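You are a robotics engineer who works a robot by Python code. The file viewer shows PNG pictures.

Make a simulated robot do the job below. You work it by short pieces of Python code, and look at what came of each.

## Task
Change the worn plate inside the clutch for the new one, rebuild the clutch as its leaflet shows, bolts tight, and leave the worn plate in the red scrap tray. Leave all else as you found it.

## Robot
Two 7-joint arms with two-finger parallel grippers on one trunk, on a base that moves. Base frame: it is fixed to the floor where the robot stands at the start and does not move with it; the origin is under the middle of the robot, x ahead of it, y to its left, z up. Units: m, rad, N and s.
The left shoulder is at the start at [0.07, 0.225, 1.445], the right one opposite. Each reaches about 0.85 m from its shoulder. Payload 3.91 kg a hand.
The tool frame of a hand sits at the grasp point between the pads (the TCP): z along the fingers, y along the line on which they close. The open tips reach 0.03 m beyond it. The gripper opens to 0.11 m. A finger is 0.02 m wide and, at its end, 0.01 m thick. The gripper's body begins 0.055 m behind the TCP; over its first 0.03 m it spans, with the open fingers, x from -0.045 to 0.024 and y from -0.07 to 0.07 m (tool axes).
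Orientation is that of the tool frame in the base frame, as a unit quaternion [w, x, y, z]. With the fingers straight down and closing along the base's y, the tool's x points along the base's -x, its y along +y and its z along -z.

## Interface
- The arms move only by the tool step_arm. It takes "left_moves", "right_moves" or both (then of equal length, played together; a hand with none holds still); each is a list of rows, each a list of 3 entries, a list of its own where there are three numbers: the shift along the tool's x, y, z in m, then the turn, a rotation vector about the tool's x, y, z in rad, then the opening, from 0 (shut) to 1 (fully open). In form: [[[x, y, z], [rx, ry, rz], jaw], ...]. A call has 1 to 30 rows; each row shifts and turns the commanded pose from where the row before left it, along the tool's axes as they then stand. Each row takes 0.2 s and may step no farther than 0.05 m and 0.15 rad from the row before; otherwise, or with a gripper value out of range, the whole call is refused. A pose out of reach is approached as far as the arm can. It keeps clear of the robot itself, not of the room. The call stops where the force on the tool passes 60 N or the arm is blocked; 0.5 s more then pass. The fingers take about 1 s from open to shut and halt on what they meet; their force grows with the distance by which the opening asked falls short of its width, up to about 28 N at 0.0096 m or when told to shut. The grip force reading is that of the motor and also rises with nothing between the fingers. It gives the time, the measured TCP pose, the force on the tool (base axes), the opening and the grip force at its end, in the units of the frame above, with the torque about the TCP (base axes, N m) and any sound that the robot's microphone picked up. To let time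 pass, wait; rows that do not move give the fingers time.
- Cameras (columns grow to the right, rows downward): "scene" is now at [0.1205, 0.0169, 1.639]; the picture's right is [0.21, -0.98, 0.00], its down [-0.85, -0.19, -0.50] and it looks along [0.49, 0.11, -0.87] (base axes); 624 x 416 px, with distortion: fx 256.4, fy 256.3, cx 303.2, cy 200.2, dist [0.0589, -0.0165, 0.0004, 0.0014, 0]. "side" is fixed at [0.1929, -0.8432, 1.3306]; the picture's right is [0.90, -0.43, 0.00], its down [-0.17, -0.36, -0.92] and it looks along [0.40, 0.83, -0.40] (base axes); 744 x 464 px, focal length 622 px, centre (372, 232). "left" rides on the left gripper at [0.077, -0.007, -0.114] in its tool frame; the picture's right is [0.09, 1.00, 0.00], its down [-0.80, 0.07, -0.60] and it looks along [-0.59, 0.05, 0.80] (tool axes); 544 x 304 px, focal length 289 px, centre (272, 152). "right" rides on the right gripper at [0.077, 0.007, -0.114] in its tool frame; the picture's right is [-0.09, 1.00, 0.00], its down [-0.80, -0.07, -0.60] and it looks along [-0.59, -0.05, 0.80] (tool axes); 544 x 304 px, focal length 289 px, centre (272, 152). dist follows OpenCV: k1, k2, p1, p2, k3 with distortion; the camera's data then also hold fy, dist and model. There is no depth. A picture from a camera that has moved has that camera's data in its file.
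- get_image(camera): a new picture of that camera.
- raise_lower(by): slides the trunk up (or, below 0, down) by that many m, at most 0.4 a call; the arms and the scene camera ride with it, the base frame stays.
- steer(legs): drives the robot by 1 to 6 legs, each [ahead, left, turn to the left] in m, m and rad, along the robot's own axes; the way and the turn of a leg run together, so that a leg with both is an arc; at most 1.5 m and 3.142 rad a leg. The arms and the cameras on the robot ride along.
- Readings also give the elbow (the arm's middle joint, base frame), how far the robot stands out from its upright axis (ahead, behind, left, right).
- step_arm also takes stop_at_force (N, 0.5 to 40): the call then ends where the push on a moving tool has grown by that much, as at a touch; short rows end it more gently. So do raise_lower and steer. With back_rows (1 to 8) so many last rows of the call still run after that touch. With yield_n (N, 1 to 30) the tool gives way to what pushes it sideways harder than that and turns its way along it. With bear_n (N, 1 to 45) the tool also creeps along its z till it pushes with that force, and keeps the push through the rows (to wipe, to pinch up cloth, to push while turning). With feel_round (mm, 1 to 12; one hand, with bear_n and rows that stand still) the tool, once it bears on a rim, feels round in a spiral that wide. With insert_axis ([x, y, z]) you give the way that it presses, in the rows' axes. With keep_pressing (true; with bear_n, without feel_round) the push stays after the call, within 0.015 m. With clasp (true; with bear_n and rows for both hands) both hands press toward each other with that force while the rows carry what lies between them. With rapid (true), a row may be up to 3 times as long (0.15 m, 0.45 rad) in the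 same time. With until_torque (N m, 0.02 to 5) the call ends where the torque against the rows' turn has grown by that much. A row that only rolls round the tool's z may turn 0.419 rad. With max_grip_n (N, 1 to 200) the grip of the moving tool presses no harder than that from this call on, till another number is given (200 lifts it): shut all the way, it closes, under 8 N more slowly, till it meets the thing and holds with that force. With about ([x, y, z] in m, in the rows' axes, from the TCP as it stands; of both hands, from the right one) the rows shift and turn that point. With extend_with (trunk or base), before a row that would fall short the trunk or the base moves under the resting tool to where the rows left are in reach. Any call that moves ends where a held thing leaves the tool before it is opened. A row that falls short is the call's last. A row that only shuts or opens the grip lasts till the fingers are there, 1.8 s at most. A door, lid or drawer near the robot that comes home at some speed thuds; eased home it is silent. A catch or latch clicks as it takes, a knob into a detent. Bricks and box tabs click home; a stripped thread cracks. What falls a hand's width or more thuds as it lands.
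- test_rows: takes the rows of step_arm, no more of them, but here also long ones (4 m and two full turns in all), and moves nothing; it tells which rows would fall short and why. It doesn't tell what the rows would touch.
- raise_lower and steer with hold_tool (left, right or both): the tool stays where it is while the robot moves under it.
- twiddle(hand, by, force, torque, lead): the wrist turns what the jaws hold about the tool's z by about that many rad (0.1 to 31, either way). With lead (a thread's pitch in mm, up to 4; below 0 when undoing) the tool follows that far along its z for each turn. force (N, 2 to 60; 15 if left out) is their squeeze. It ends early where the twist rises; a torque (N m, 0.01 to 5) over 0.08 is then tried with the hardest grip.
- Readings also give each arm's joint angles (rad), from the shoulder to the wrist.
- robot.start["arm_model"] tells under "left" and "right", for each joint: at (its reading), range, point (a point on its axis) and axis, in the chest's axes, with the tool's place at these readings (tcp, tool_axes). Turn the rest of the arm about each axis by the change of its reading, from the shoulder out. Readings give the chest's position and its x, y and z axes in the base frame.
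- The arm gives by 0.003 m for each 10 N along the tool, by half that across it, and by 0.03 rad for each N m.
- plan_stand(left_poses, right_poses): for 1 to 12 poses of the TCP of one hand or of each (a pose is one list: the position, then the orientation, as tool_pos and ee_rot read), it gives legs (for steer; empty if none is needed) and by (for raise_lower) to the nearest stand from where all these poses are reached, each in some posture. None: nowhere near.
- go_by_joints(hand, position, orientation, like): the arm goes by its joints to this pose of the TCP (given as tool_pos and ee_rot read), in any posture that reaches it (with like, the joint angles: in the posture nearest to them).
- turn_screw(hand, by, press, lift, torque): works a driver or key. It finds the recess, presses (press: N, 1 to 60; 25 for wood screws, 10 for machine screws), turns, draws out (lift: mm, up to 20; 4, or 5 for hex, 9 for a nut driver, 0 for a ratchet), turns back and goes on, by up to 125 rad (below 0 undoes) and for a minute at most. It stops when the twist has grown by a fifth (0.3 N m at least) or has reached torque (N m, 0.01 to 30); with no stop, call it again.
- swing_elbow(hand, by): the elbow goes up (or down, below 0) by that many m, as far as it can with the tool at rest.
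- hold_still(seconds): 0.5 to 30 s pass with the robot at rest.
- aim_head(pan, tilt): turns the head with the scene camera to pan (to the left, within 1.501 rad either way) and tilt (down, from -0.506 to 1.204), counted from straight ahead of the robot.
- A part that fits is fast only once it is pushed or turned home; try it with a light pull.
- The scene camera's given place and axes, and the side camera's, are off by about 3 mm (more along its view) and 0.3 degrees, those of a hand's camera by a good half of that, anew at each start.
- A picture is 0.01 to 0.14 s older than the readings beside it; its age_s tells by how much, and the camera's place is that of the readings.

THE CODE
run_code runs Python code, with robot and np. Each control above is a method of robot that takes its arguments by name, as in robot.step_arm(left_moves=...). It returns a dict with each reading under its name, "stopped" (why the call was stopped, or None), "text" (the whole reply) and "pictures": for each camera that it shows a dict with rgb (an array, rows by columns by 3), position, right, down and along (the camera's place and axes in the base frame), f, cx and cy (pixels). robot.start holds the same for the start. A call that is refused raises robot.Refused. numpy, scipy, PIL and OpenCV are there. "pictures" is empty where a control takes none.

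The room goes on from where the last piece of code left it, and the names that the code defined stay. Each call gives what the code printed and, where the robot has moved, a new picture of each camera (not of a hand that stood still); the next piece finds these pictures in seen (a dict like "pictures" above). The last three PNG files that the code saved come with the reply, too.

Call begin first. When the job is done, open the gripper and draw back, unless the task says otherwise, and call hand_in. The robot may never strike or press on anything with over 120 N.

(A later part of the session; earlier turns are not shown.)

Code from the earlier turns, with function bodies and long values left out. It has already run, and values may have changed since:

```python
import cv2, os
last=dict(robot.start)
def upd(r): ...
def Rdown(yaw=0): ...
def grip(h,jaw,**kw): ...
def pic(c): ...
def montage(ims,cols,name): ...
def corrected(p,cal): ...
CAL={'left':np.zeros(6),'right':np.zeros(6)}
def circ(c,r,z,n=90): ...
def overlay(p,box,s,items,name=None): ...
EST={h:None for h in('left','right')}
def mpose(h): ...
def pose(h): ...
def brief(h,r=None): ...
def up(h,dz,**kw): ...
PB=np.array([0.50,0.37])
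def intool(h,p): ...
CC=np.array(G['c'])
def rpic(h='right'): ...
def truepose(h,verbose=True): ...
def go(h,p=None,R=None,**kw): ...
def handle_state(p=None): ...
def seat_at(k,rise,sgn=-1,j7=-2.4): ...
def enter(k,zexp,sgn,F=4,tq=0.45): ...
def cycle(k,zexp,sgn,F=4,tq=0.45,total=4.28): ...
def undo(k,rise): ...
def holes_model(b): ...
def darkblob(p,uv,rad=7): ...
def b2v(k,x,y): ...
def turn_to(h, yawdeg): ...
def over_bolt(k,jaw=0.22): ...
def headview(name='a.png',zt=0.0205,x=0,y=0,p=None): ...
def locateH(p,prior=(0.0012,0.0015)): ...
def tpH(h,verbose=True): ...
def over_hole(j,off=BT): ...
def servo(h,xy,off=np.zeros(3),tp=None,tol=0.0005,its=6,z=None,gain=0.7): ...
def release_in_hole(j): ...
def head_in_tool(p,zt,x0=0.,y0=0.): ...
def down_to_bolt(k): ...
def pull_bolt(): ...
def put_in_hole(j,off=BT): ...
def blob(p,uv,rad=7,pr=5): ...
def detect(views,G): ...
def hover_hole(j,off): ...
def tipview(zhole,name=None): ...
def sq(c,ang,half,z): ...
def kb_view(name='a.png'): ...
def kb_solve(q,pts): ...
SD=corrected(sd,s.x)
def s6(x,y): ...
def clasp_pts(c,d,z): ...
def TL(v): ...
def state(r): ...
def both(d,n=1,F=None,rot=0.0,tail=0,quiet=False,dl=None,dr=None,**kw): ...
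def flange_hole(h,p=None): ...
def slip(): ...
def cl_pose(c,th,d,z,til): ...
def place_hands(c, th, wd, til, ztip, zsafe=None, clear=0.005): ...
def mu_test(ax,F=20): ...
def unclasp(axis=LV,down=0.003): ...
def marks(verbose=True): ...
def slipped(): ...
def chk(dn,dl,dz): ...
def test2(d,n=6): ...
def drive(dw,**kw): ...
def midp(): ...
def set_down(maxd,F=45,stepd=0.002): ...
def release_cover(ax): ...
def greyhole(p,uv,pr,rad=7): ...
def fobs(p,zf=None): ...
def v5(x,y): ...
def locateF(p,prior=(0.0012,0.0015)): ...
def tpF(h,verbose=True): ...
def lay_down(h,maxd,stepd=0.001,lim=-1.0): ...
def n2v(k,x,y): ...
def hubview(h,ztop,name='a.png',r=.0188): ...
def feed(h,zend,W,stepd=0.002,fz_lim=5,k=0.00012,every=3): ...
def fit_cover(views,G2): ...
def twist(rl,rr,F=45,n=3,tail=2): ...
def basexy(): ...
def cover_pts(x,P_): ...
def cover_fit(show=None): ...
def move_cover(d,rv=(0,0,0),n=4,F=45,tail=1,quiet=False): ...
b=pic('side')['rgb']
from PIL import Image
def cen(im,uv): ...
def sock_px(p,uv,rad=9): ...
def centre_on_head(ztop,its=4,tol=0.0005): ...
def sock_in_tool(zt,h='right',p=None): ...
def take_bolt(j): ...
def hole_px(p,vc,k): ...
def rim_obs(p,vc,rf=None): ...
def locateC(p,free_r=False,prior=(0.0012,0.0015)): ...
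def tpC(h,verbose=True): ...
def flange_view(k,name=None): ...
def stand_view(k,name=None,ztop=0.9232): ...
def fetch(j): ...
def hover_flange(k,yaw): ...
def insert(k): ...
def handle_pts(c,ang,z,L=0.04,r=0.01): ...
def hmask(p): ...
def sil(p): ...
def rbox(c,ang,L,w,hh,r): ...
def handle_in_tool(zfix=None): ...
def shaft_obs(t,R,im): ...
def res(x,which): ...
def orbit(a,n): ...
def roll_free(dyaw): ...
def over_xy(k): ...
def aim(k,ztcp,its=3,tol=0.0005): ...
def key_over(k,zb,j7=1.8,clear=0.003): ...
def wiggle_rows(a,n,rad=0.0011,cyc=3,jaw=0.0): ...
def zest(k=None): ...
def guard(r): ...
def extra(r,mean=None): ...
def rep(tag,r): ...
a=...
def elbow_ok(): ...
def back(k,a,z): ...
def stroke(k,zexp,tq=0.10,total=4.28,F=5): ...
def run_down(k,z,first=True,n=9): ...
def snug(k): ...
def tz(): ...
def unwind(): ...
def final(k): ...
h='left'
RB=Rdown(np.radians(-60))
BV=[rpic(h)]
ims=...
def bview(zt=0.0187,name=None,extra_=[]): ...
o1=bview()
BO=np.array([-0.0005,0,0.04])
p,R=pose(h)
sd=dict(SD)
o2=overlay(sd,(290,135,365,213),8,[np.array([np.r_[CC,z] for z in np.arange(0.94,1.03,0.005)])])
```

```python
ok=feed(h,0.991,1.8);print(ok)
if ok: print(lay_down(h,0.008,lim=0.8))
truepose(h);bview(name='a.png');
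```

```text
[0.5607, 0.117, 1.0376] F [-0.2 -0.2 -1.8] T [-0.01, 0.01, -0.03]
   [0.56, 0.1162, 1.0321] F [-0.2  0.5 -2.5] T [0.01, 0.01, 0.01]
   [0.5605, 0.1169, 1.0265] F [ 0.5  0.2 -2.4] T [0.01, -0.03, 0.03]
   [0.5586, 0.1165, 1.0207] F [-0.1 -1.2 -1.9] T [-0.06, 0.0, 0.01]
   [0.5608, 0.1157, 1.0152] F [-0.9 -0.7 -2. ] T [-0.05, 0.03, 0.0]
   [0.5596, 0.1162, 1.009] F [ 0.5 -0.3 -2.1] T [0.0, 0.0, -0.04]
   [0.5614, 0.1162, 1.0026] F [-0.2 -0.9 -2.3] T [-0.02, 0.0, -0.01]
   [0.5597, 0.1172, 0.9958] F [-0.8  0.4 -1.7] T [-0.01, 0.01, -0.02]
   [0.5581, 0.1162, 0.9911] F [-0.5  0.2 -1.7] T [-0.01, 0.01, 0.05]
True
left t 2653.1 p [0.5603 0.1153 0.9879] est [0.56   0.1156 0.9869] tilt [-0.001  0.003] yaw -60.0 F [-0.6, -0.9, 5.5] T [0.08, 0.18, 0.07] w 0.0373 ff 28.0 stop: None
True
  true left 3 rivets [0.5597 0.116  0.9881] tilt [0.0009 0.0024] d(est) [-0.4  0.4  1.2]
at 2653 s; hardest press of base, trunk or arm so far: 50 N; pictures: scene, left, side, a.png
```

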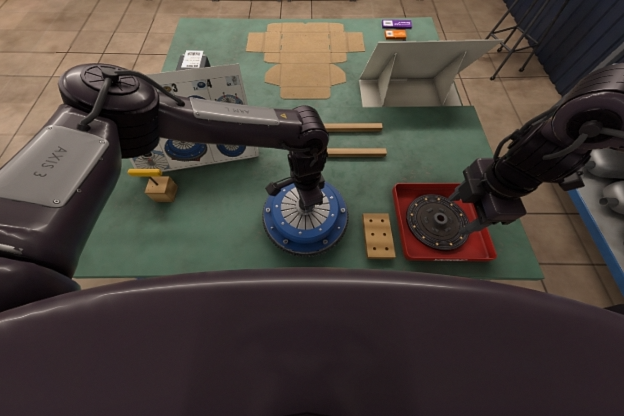

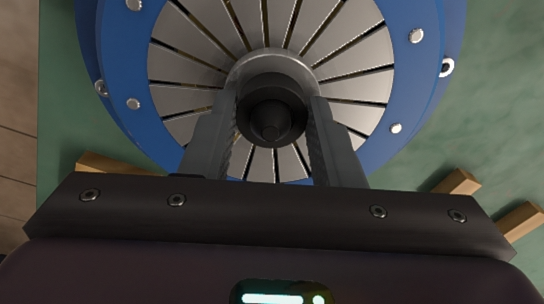

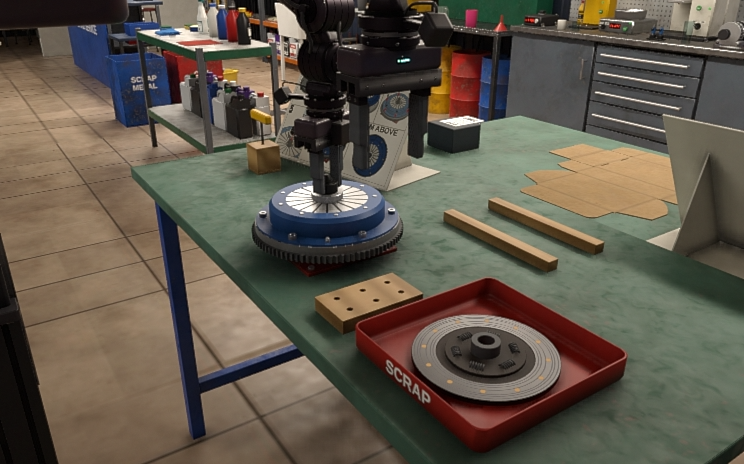

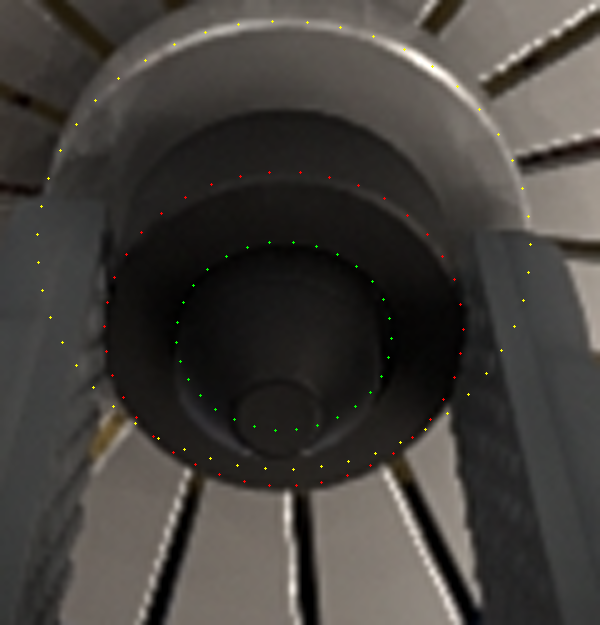

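```python
grip(h,0.6,quiet=True);up(h,0.05,st=0.01,quiet=True);go(h,np.r_[CC+[0.0,0.02],1.13],RB,jaw=1.0)
top=rpic(h)
Image.fromarray(cv2.resize(top['rgb'][0:190,130:410],None,fx=5,fy=5,interpolation=cv2.INTER_CUBIC)).save('top.png')
go(h,[0.47,0.42,1.19],RB)
EST['right']=mpose('right');p,R=pose('right');go('right',[0.50,-0.34,1.21],R,jaw=1.0,tail=2)
a=robot.start['pictures']['side']['rgb'];b=pic('side')['rgb']
ims=[cv2.resize(x[165:285,235:420],None,fx=7,fy=7,interpolation=cv2.INTER_CUBIC) for x in(a,b)]
Image.fromarray(np.vstack(ims)).save('cmp.png')
Image.fromarray(np.vstack([cv2.resize(x,None,fx=1.8,fy=1.8,interpolation=cv2.INTER_CUBIC) for x in(a,b)])).save('cmp2.png')
print(last['text'])
```

```text
right t 2661.4 p [ 0.5056 -0.2462  1.1554] est [ 0.5056 -0.2462  1.1554] tilt [-0.002  0.001] yaw 98.4 F [0.4, -0.6, 0.6] T [-0.01, 0.01, -0.02] w 0.1098 ff 0.1 stop: None
   >> right hand out of reach, approached as far as the arm can: row 1 (row 1: joint 3, 5 at its end (1 is at the shoulder); short by 0.006 m and 0.0 rad)
Traceback (most recent call last):
  File "code175", line 5, in <module>
    EST['right']=mpose('right');p,R=pose('right');go('right',[0.50,-0.34,1.21],R,jaw=1.0,tail=2)
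                                                  ~~^^^^^^^^^^^^^^^^^^^^^^^^^^^^^^^^^^^^^^^^^^^^
  File "code47", line 5, in go
    if r['stopped'] or 'out of reach' in r['text']: raise Abort(r['stopped'] or 'out of reach')
                                                    ^^^^^^^^^^^^^^^^^^^^^^^^^^^^^^^^^^^^^^^^^^^
Abort: out of reach
at 2661 s; hardest press of base, trunk or arm so far: 50 N; pictures: scene, right, left, side, top.png
```

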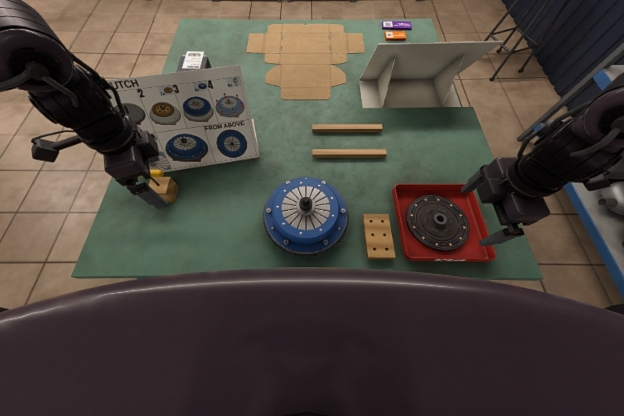

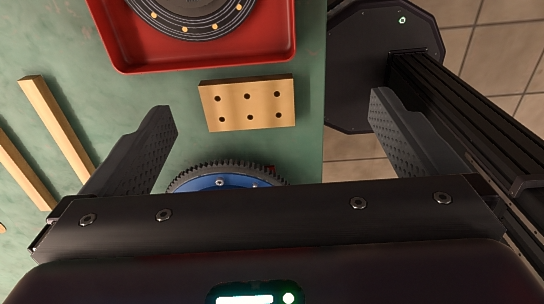

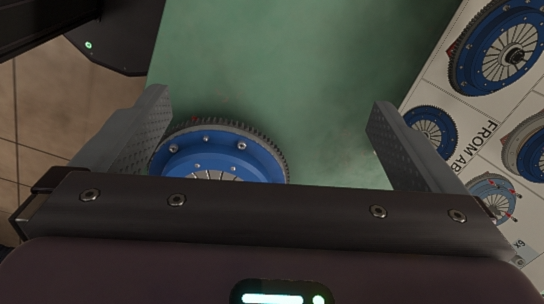

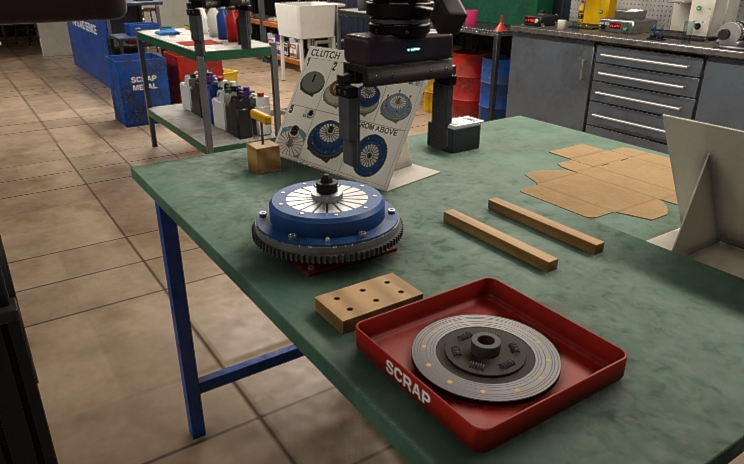

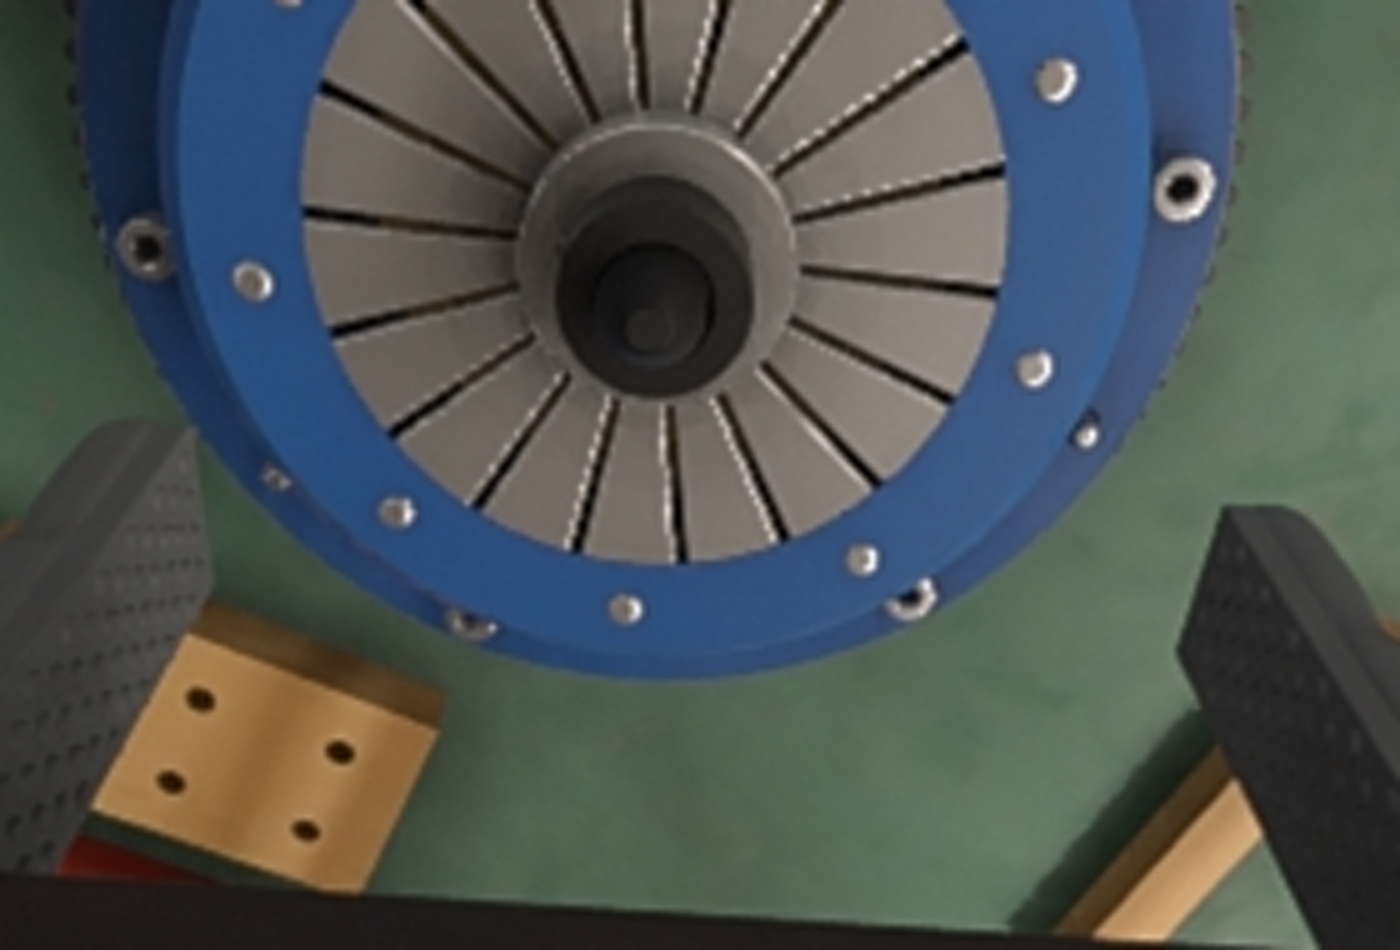

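```python
r=upd(robot.hold_still(seconds=2))
a=robot.start['pictures']['side']['rgb'];b=pic('side')['rgb']
ims=[cv2.resize(x[165:285,235:420],None,fx=7,fy=7,interpolation=cv2.INTER_CUBIC) for x in(a,b)]
Image.fromarray(np.vstack(ims)).save('cmp.png')
Image.fromarray(np.vstack([cv2.resize(x,None,fx=1.8,fy=1.8,interpolation=cv2.INTER_CUBIC) for x in(a,b)])).save('cmp2.png')
sc=pic('scene')['rgb'];Image.fromarray(np.vstack([cv2.resize(x[:300],None,fx=2.2,fy=2.2,interpolation=cv2.INTER_CUBIC) for x in(robot.start['pictures']['scene']['rgb'],sc)])).save('cmp3.png')
print(last['text'])
```

```text
time: 2663.4
left_tool_pos: [0.4697, 0.4228, 1.1884]
left_ee_rot: [0.003, 0.499, 0.866, -0.001]
left_force: [-0.7, -0.8, 0.3]
left_mean force: [-0.06, -0.01, 0.01]
left_ft_torque: [0.0, -0.01, 0.02]
left_gripper_width: 0.1102
left_finger_force: 0.1
left_joint angles: [2.061, 1.203, -2.101, 2.093, -1.419, 0.113, 1.229]
left_elbow: [0.2279, 0.5764, 1.4927]
right_tool_pos: [0.5055, -0.2463, 1.1554]
right_ee_rot: [0.0, 0.758, -0.653, -0.001]
right_force: [0.4, -0.9, -0.5]
right_mean force: [0.06, 0.1, -0.07]
right_ft_torque: [-0.01, 0.0, -0.02]
right_gripper_width: 0.1098
right_finger_force: 0.1
right_joint angles: [2.108, 1.531, -2.204, 2.217, -1.48, -0.042, 0.677]
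right_elbow: [0.3004, -0.4452, 1.4457]
trunk travel left (down, up): [-0.938, 0.002]
robot x, y, heading: [0.1176, 0.0614, 0.149]
stands out: [0.469, 0.265, 0.573, 0.593]
chest position: [0.125, 0.0588, 1.4427]
chest axes: [[0.9888, 0.1492, -0.003], [-0.1492, 0.9888, 0.0002], [0.003, 0.0002, 1.0]]
head pan, tilt: [-0.002, 1.1]
hardest press of base, trunk or arm so far: 50 N
stops so far: 1
at 2663 s; hardest press of base, trunk or arm so far: 50 N; pictures: scene, side, cmp.png, cmp2.png, cmp3.png
```

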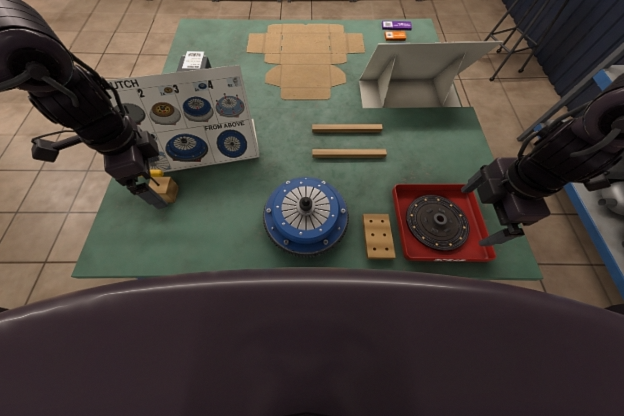

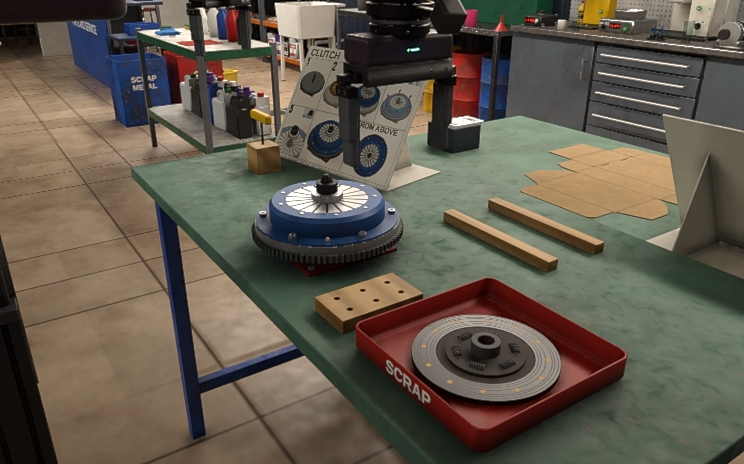

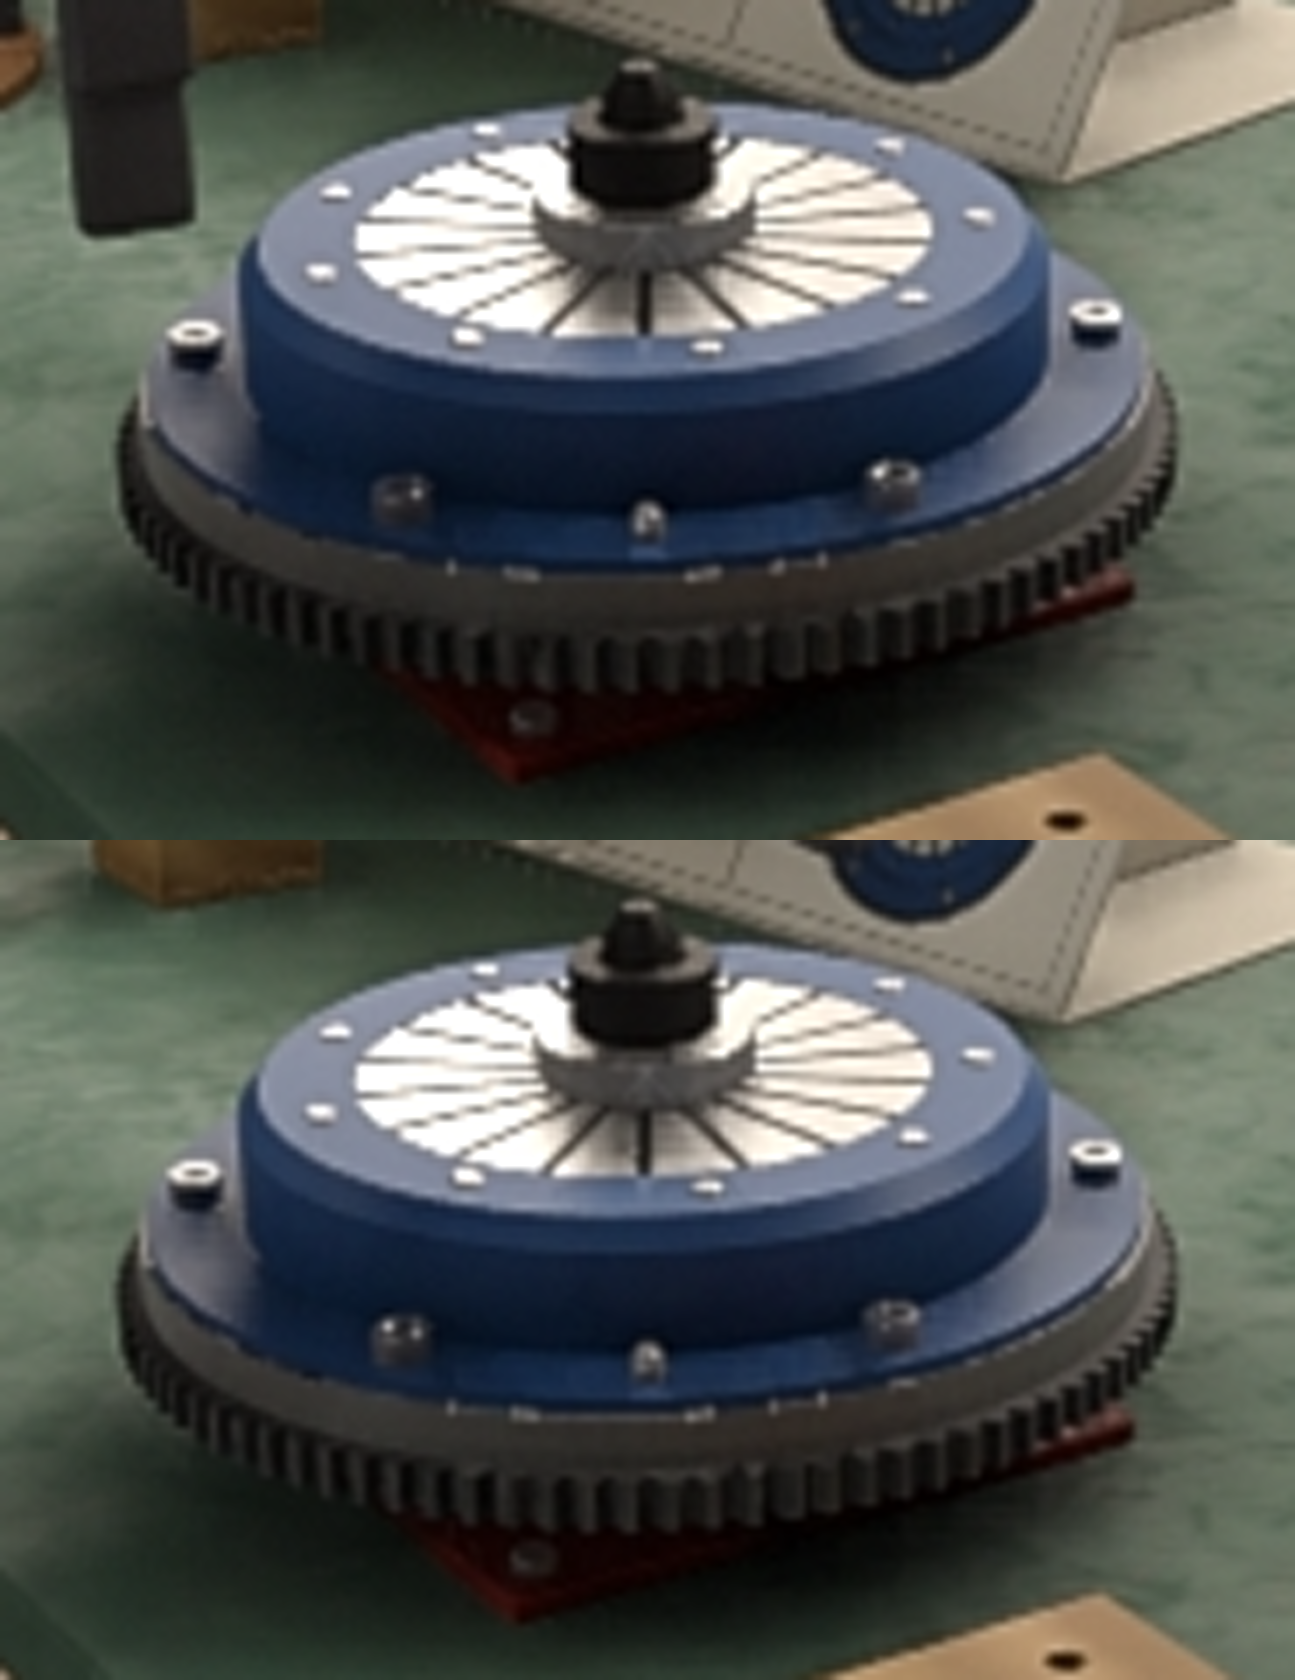

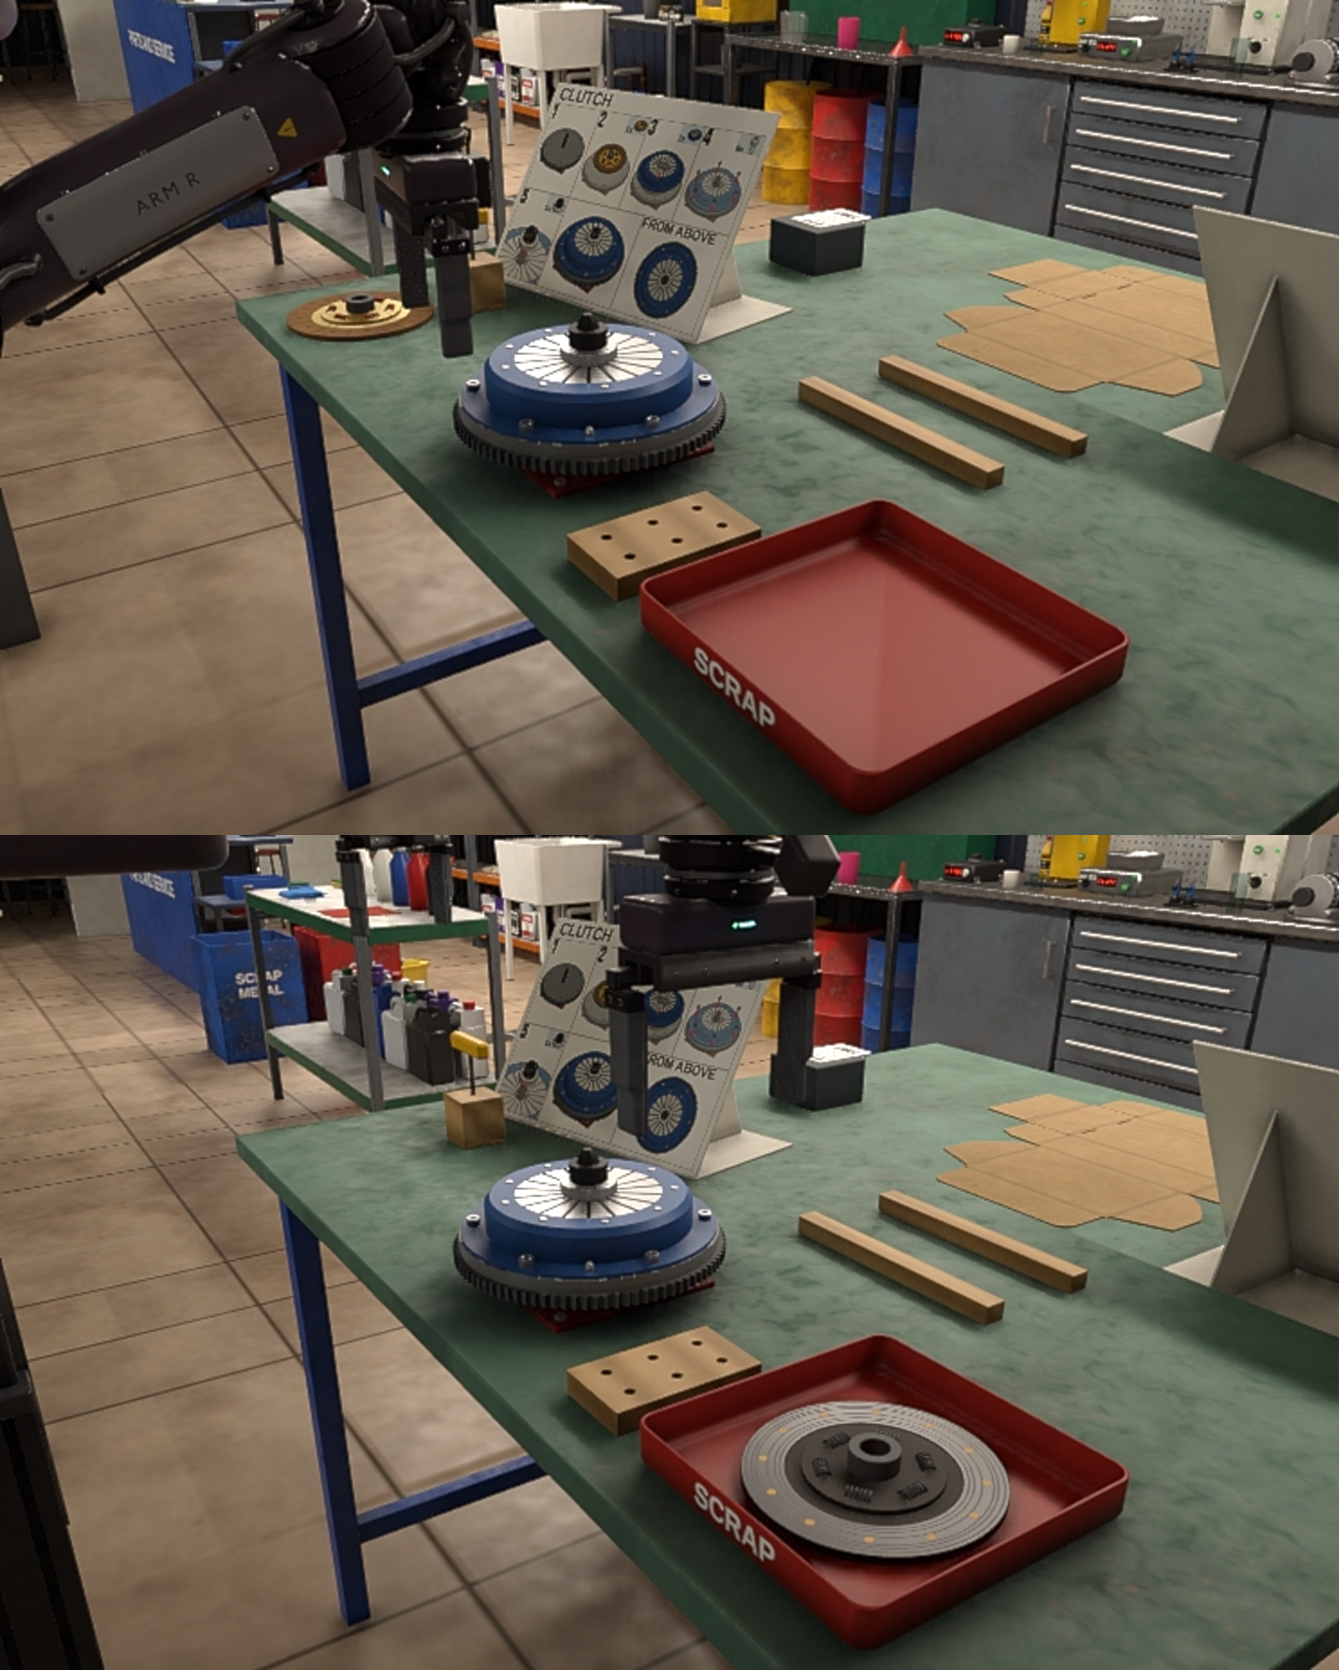

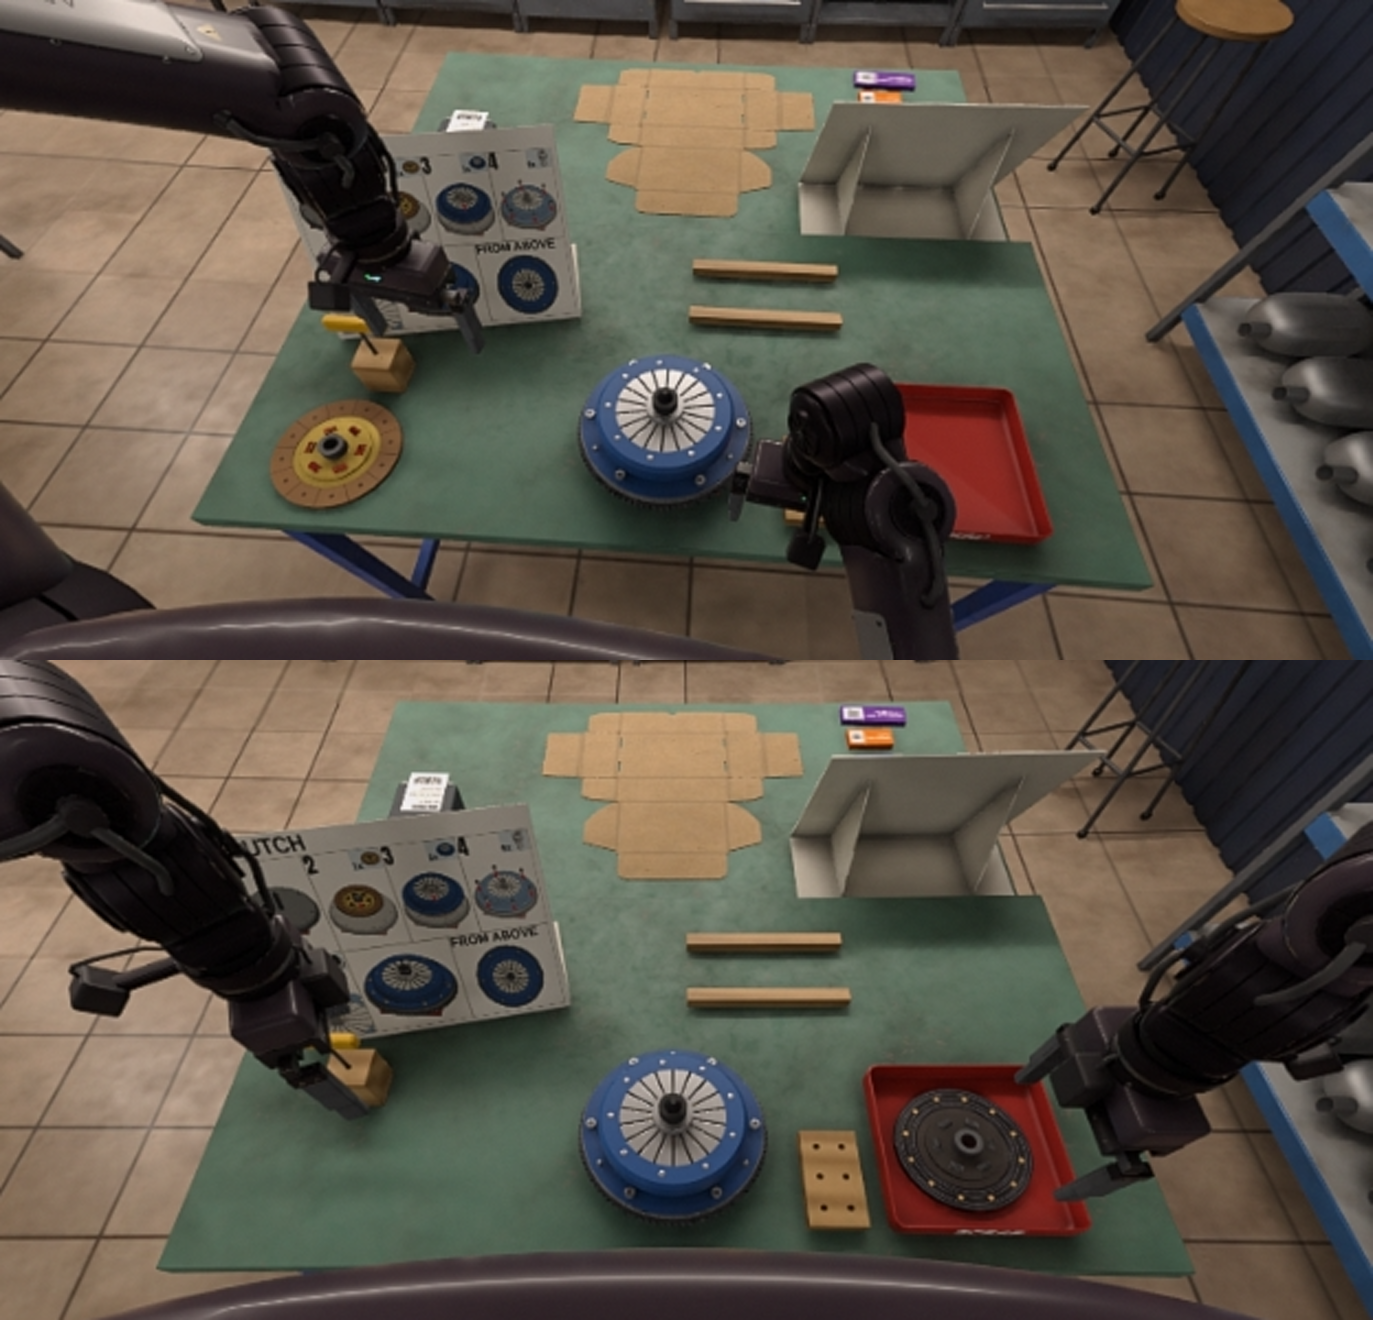

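Request:
hand_in()

```text
Handed in.
```

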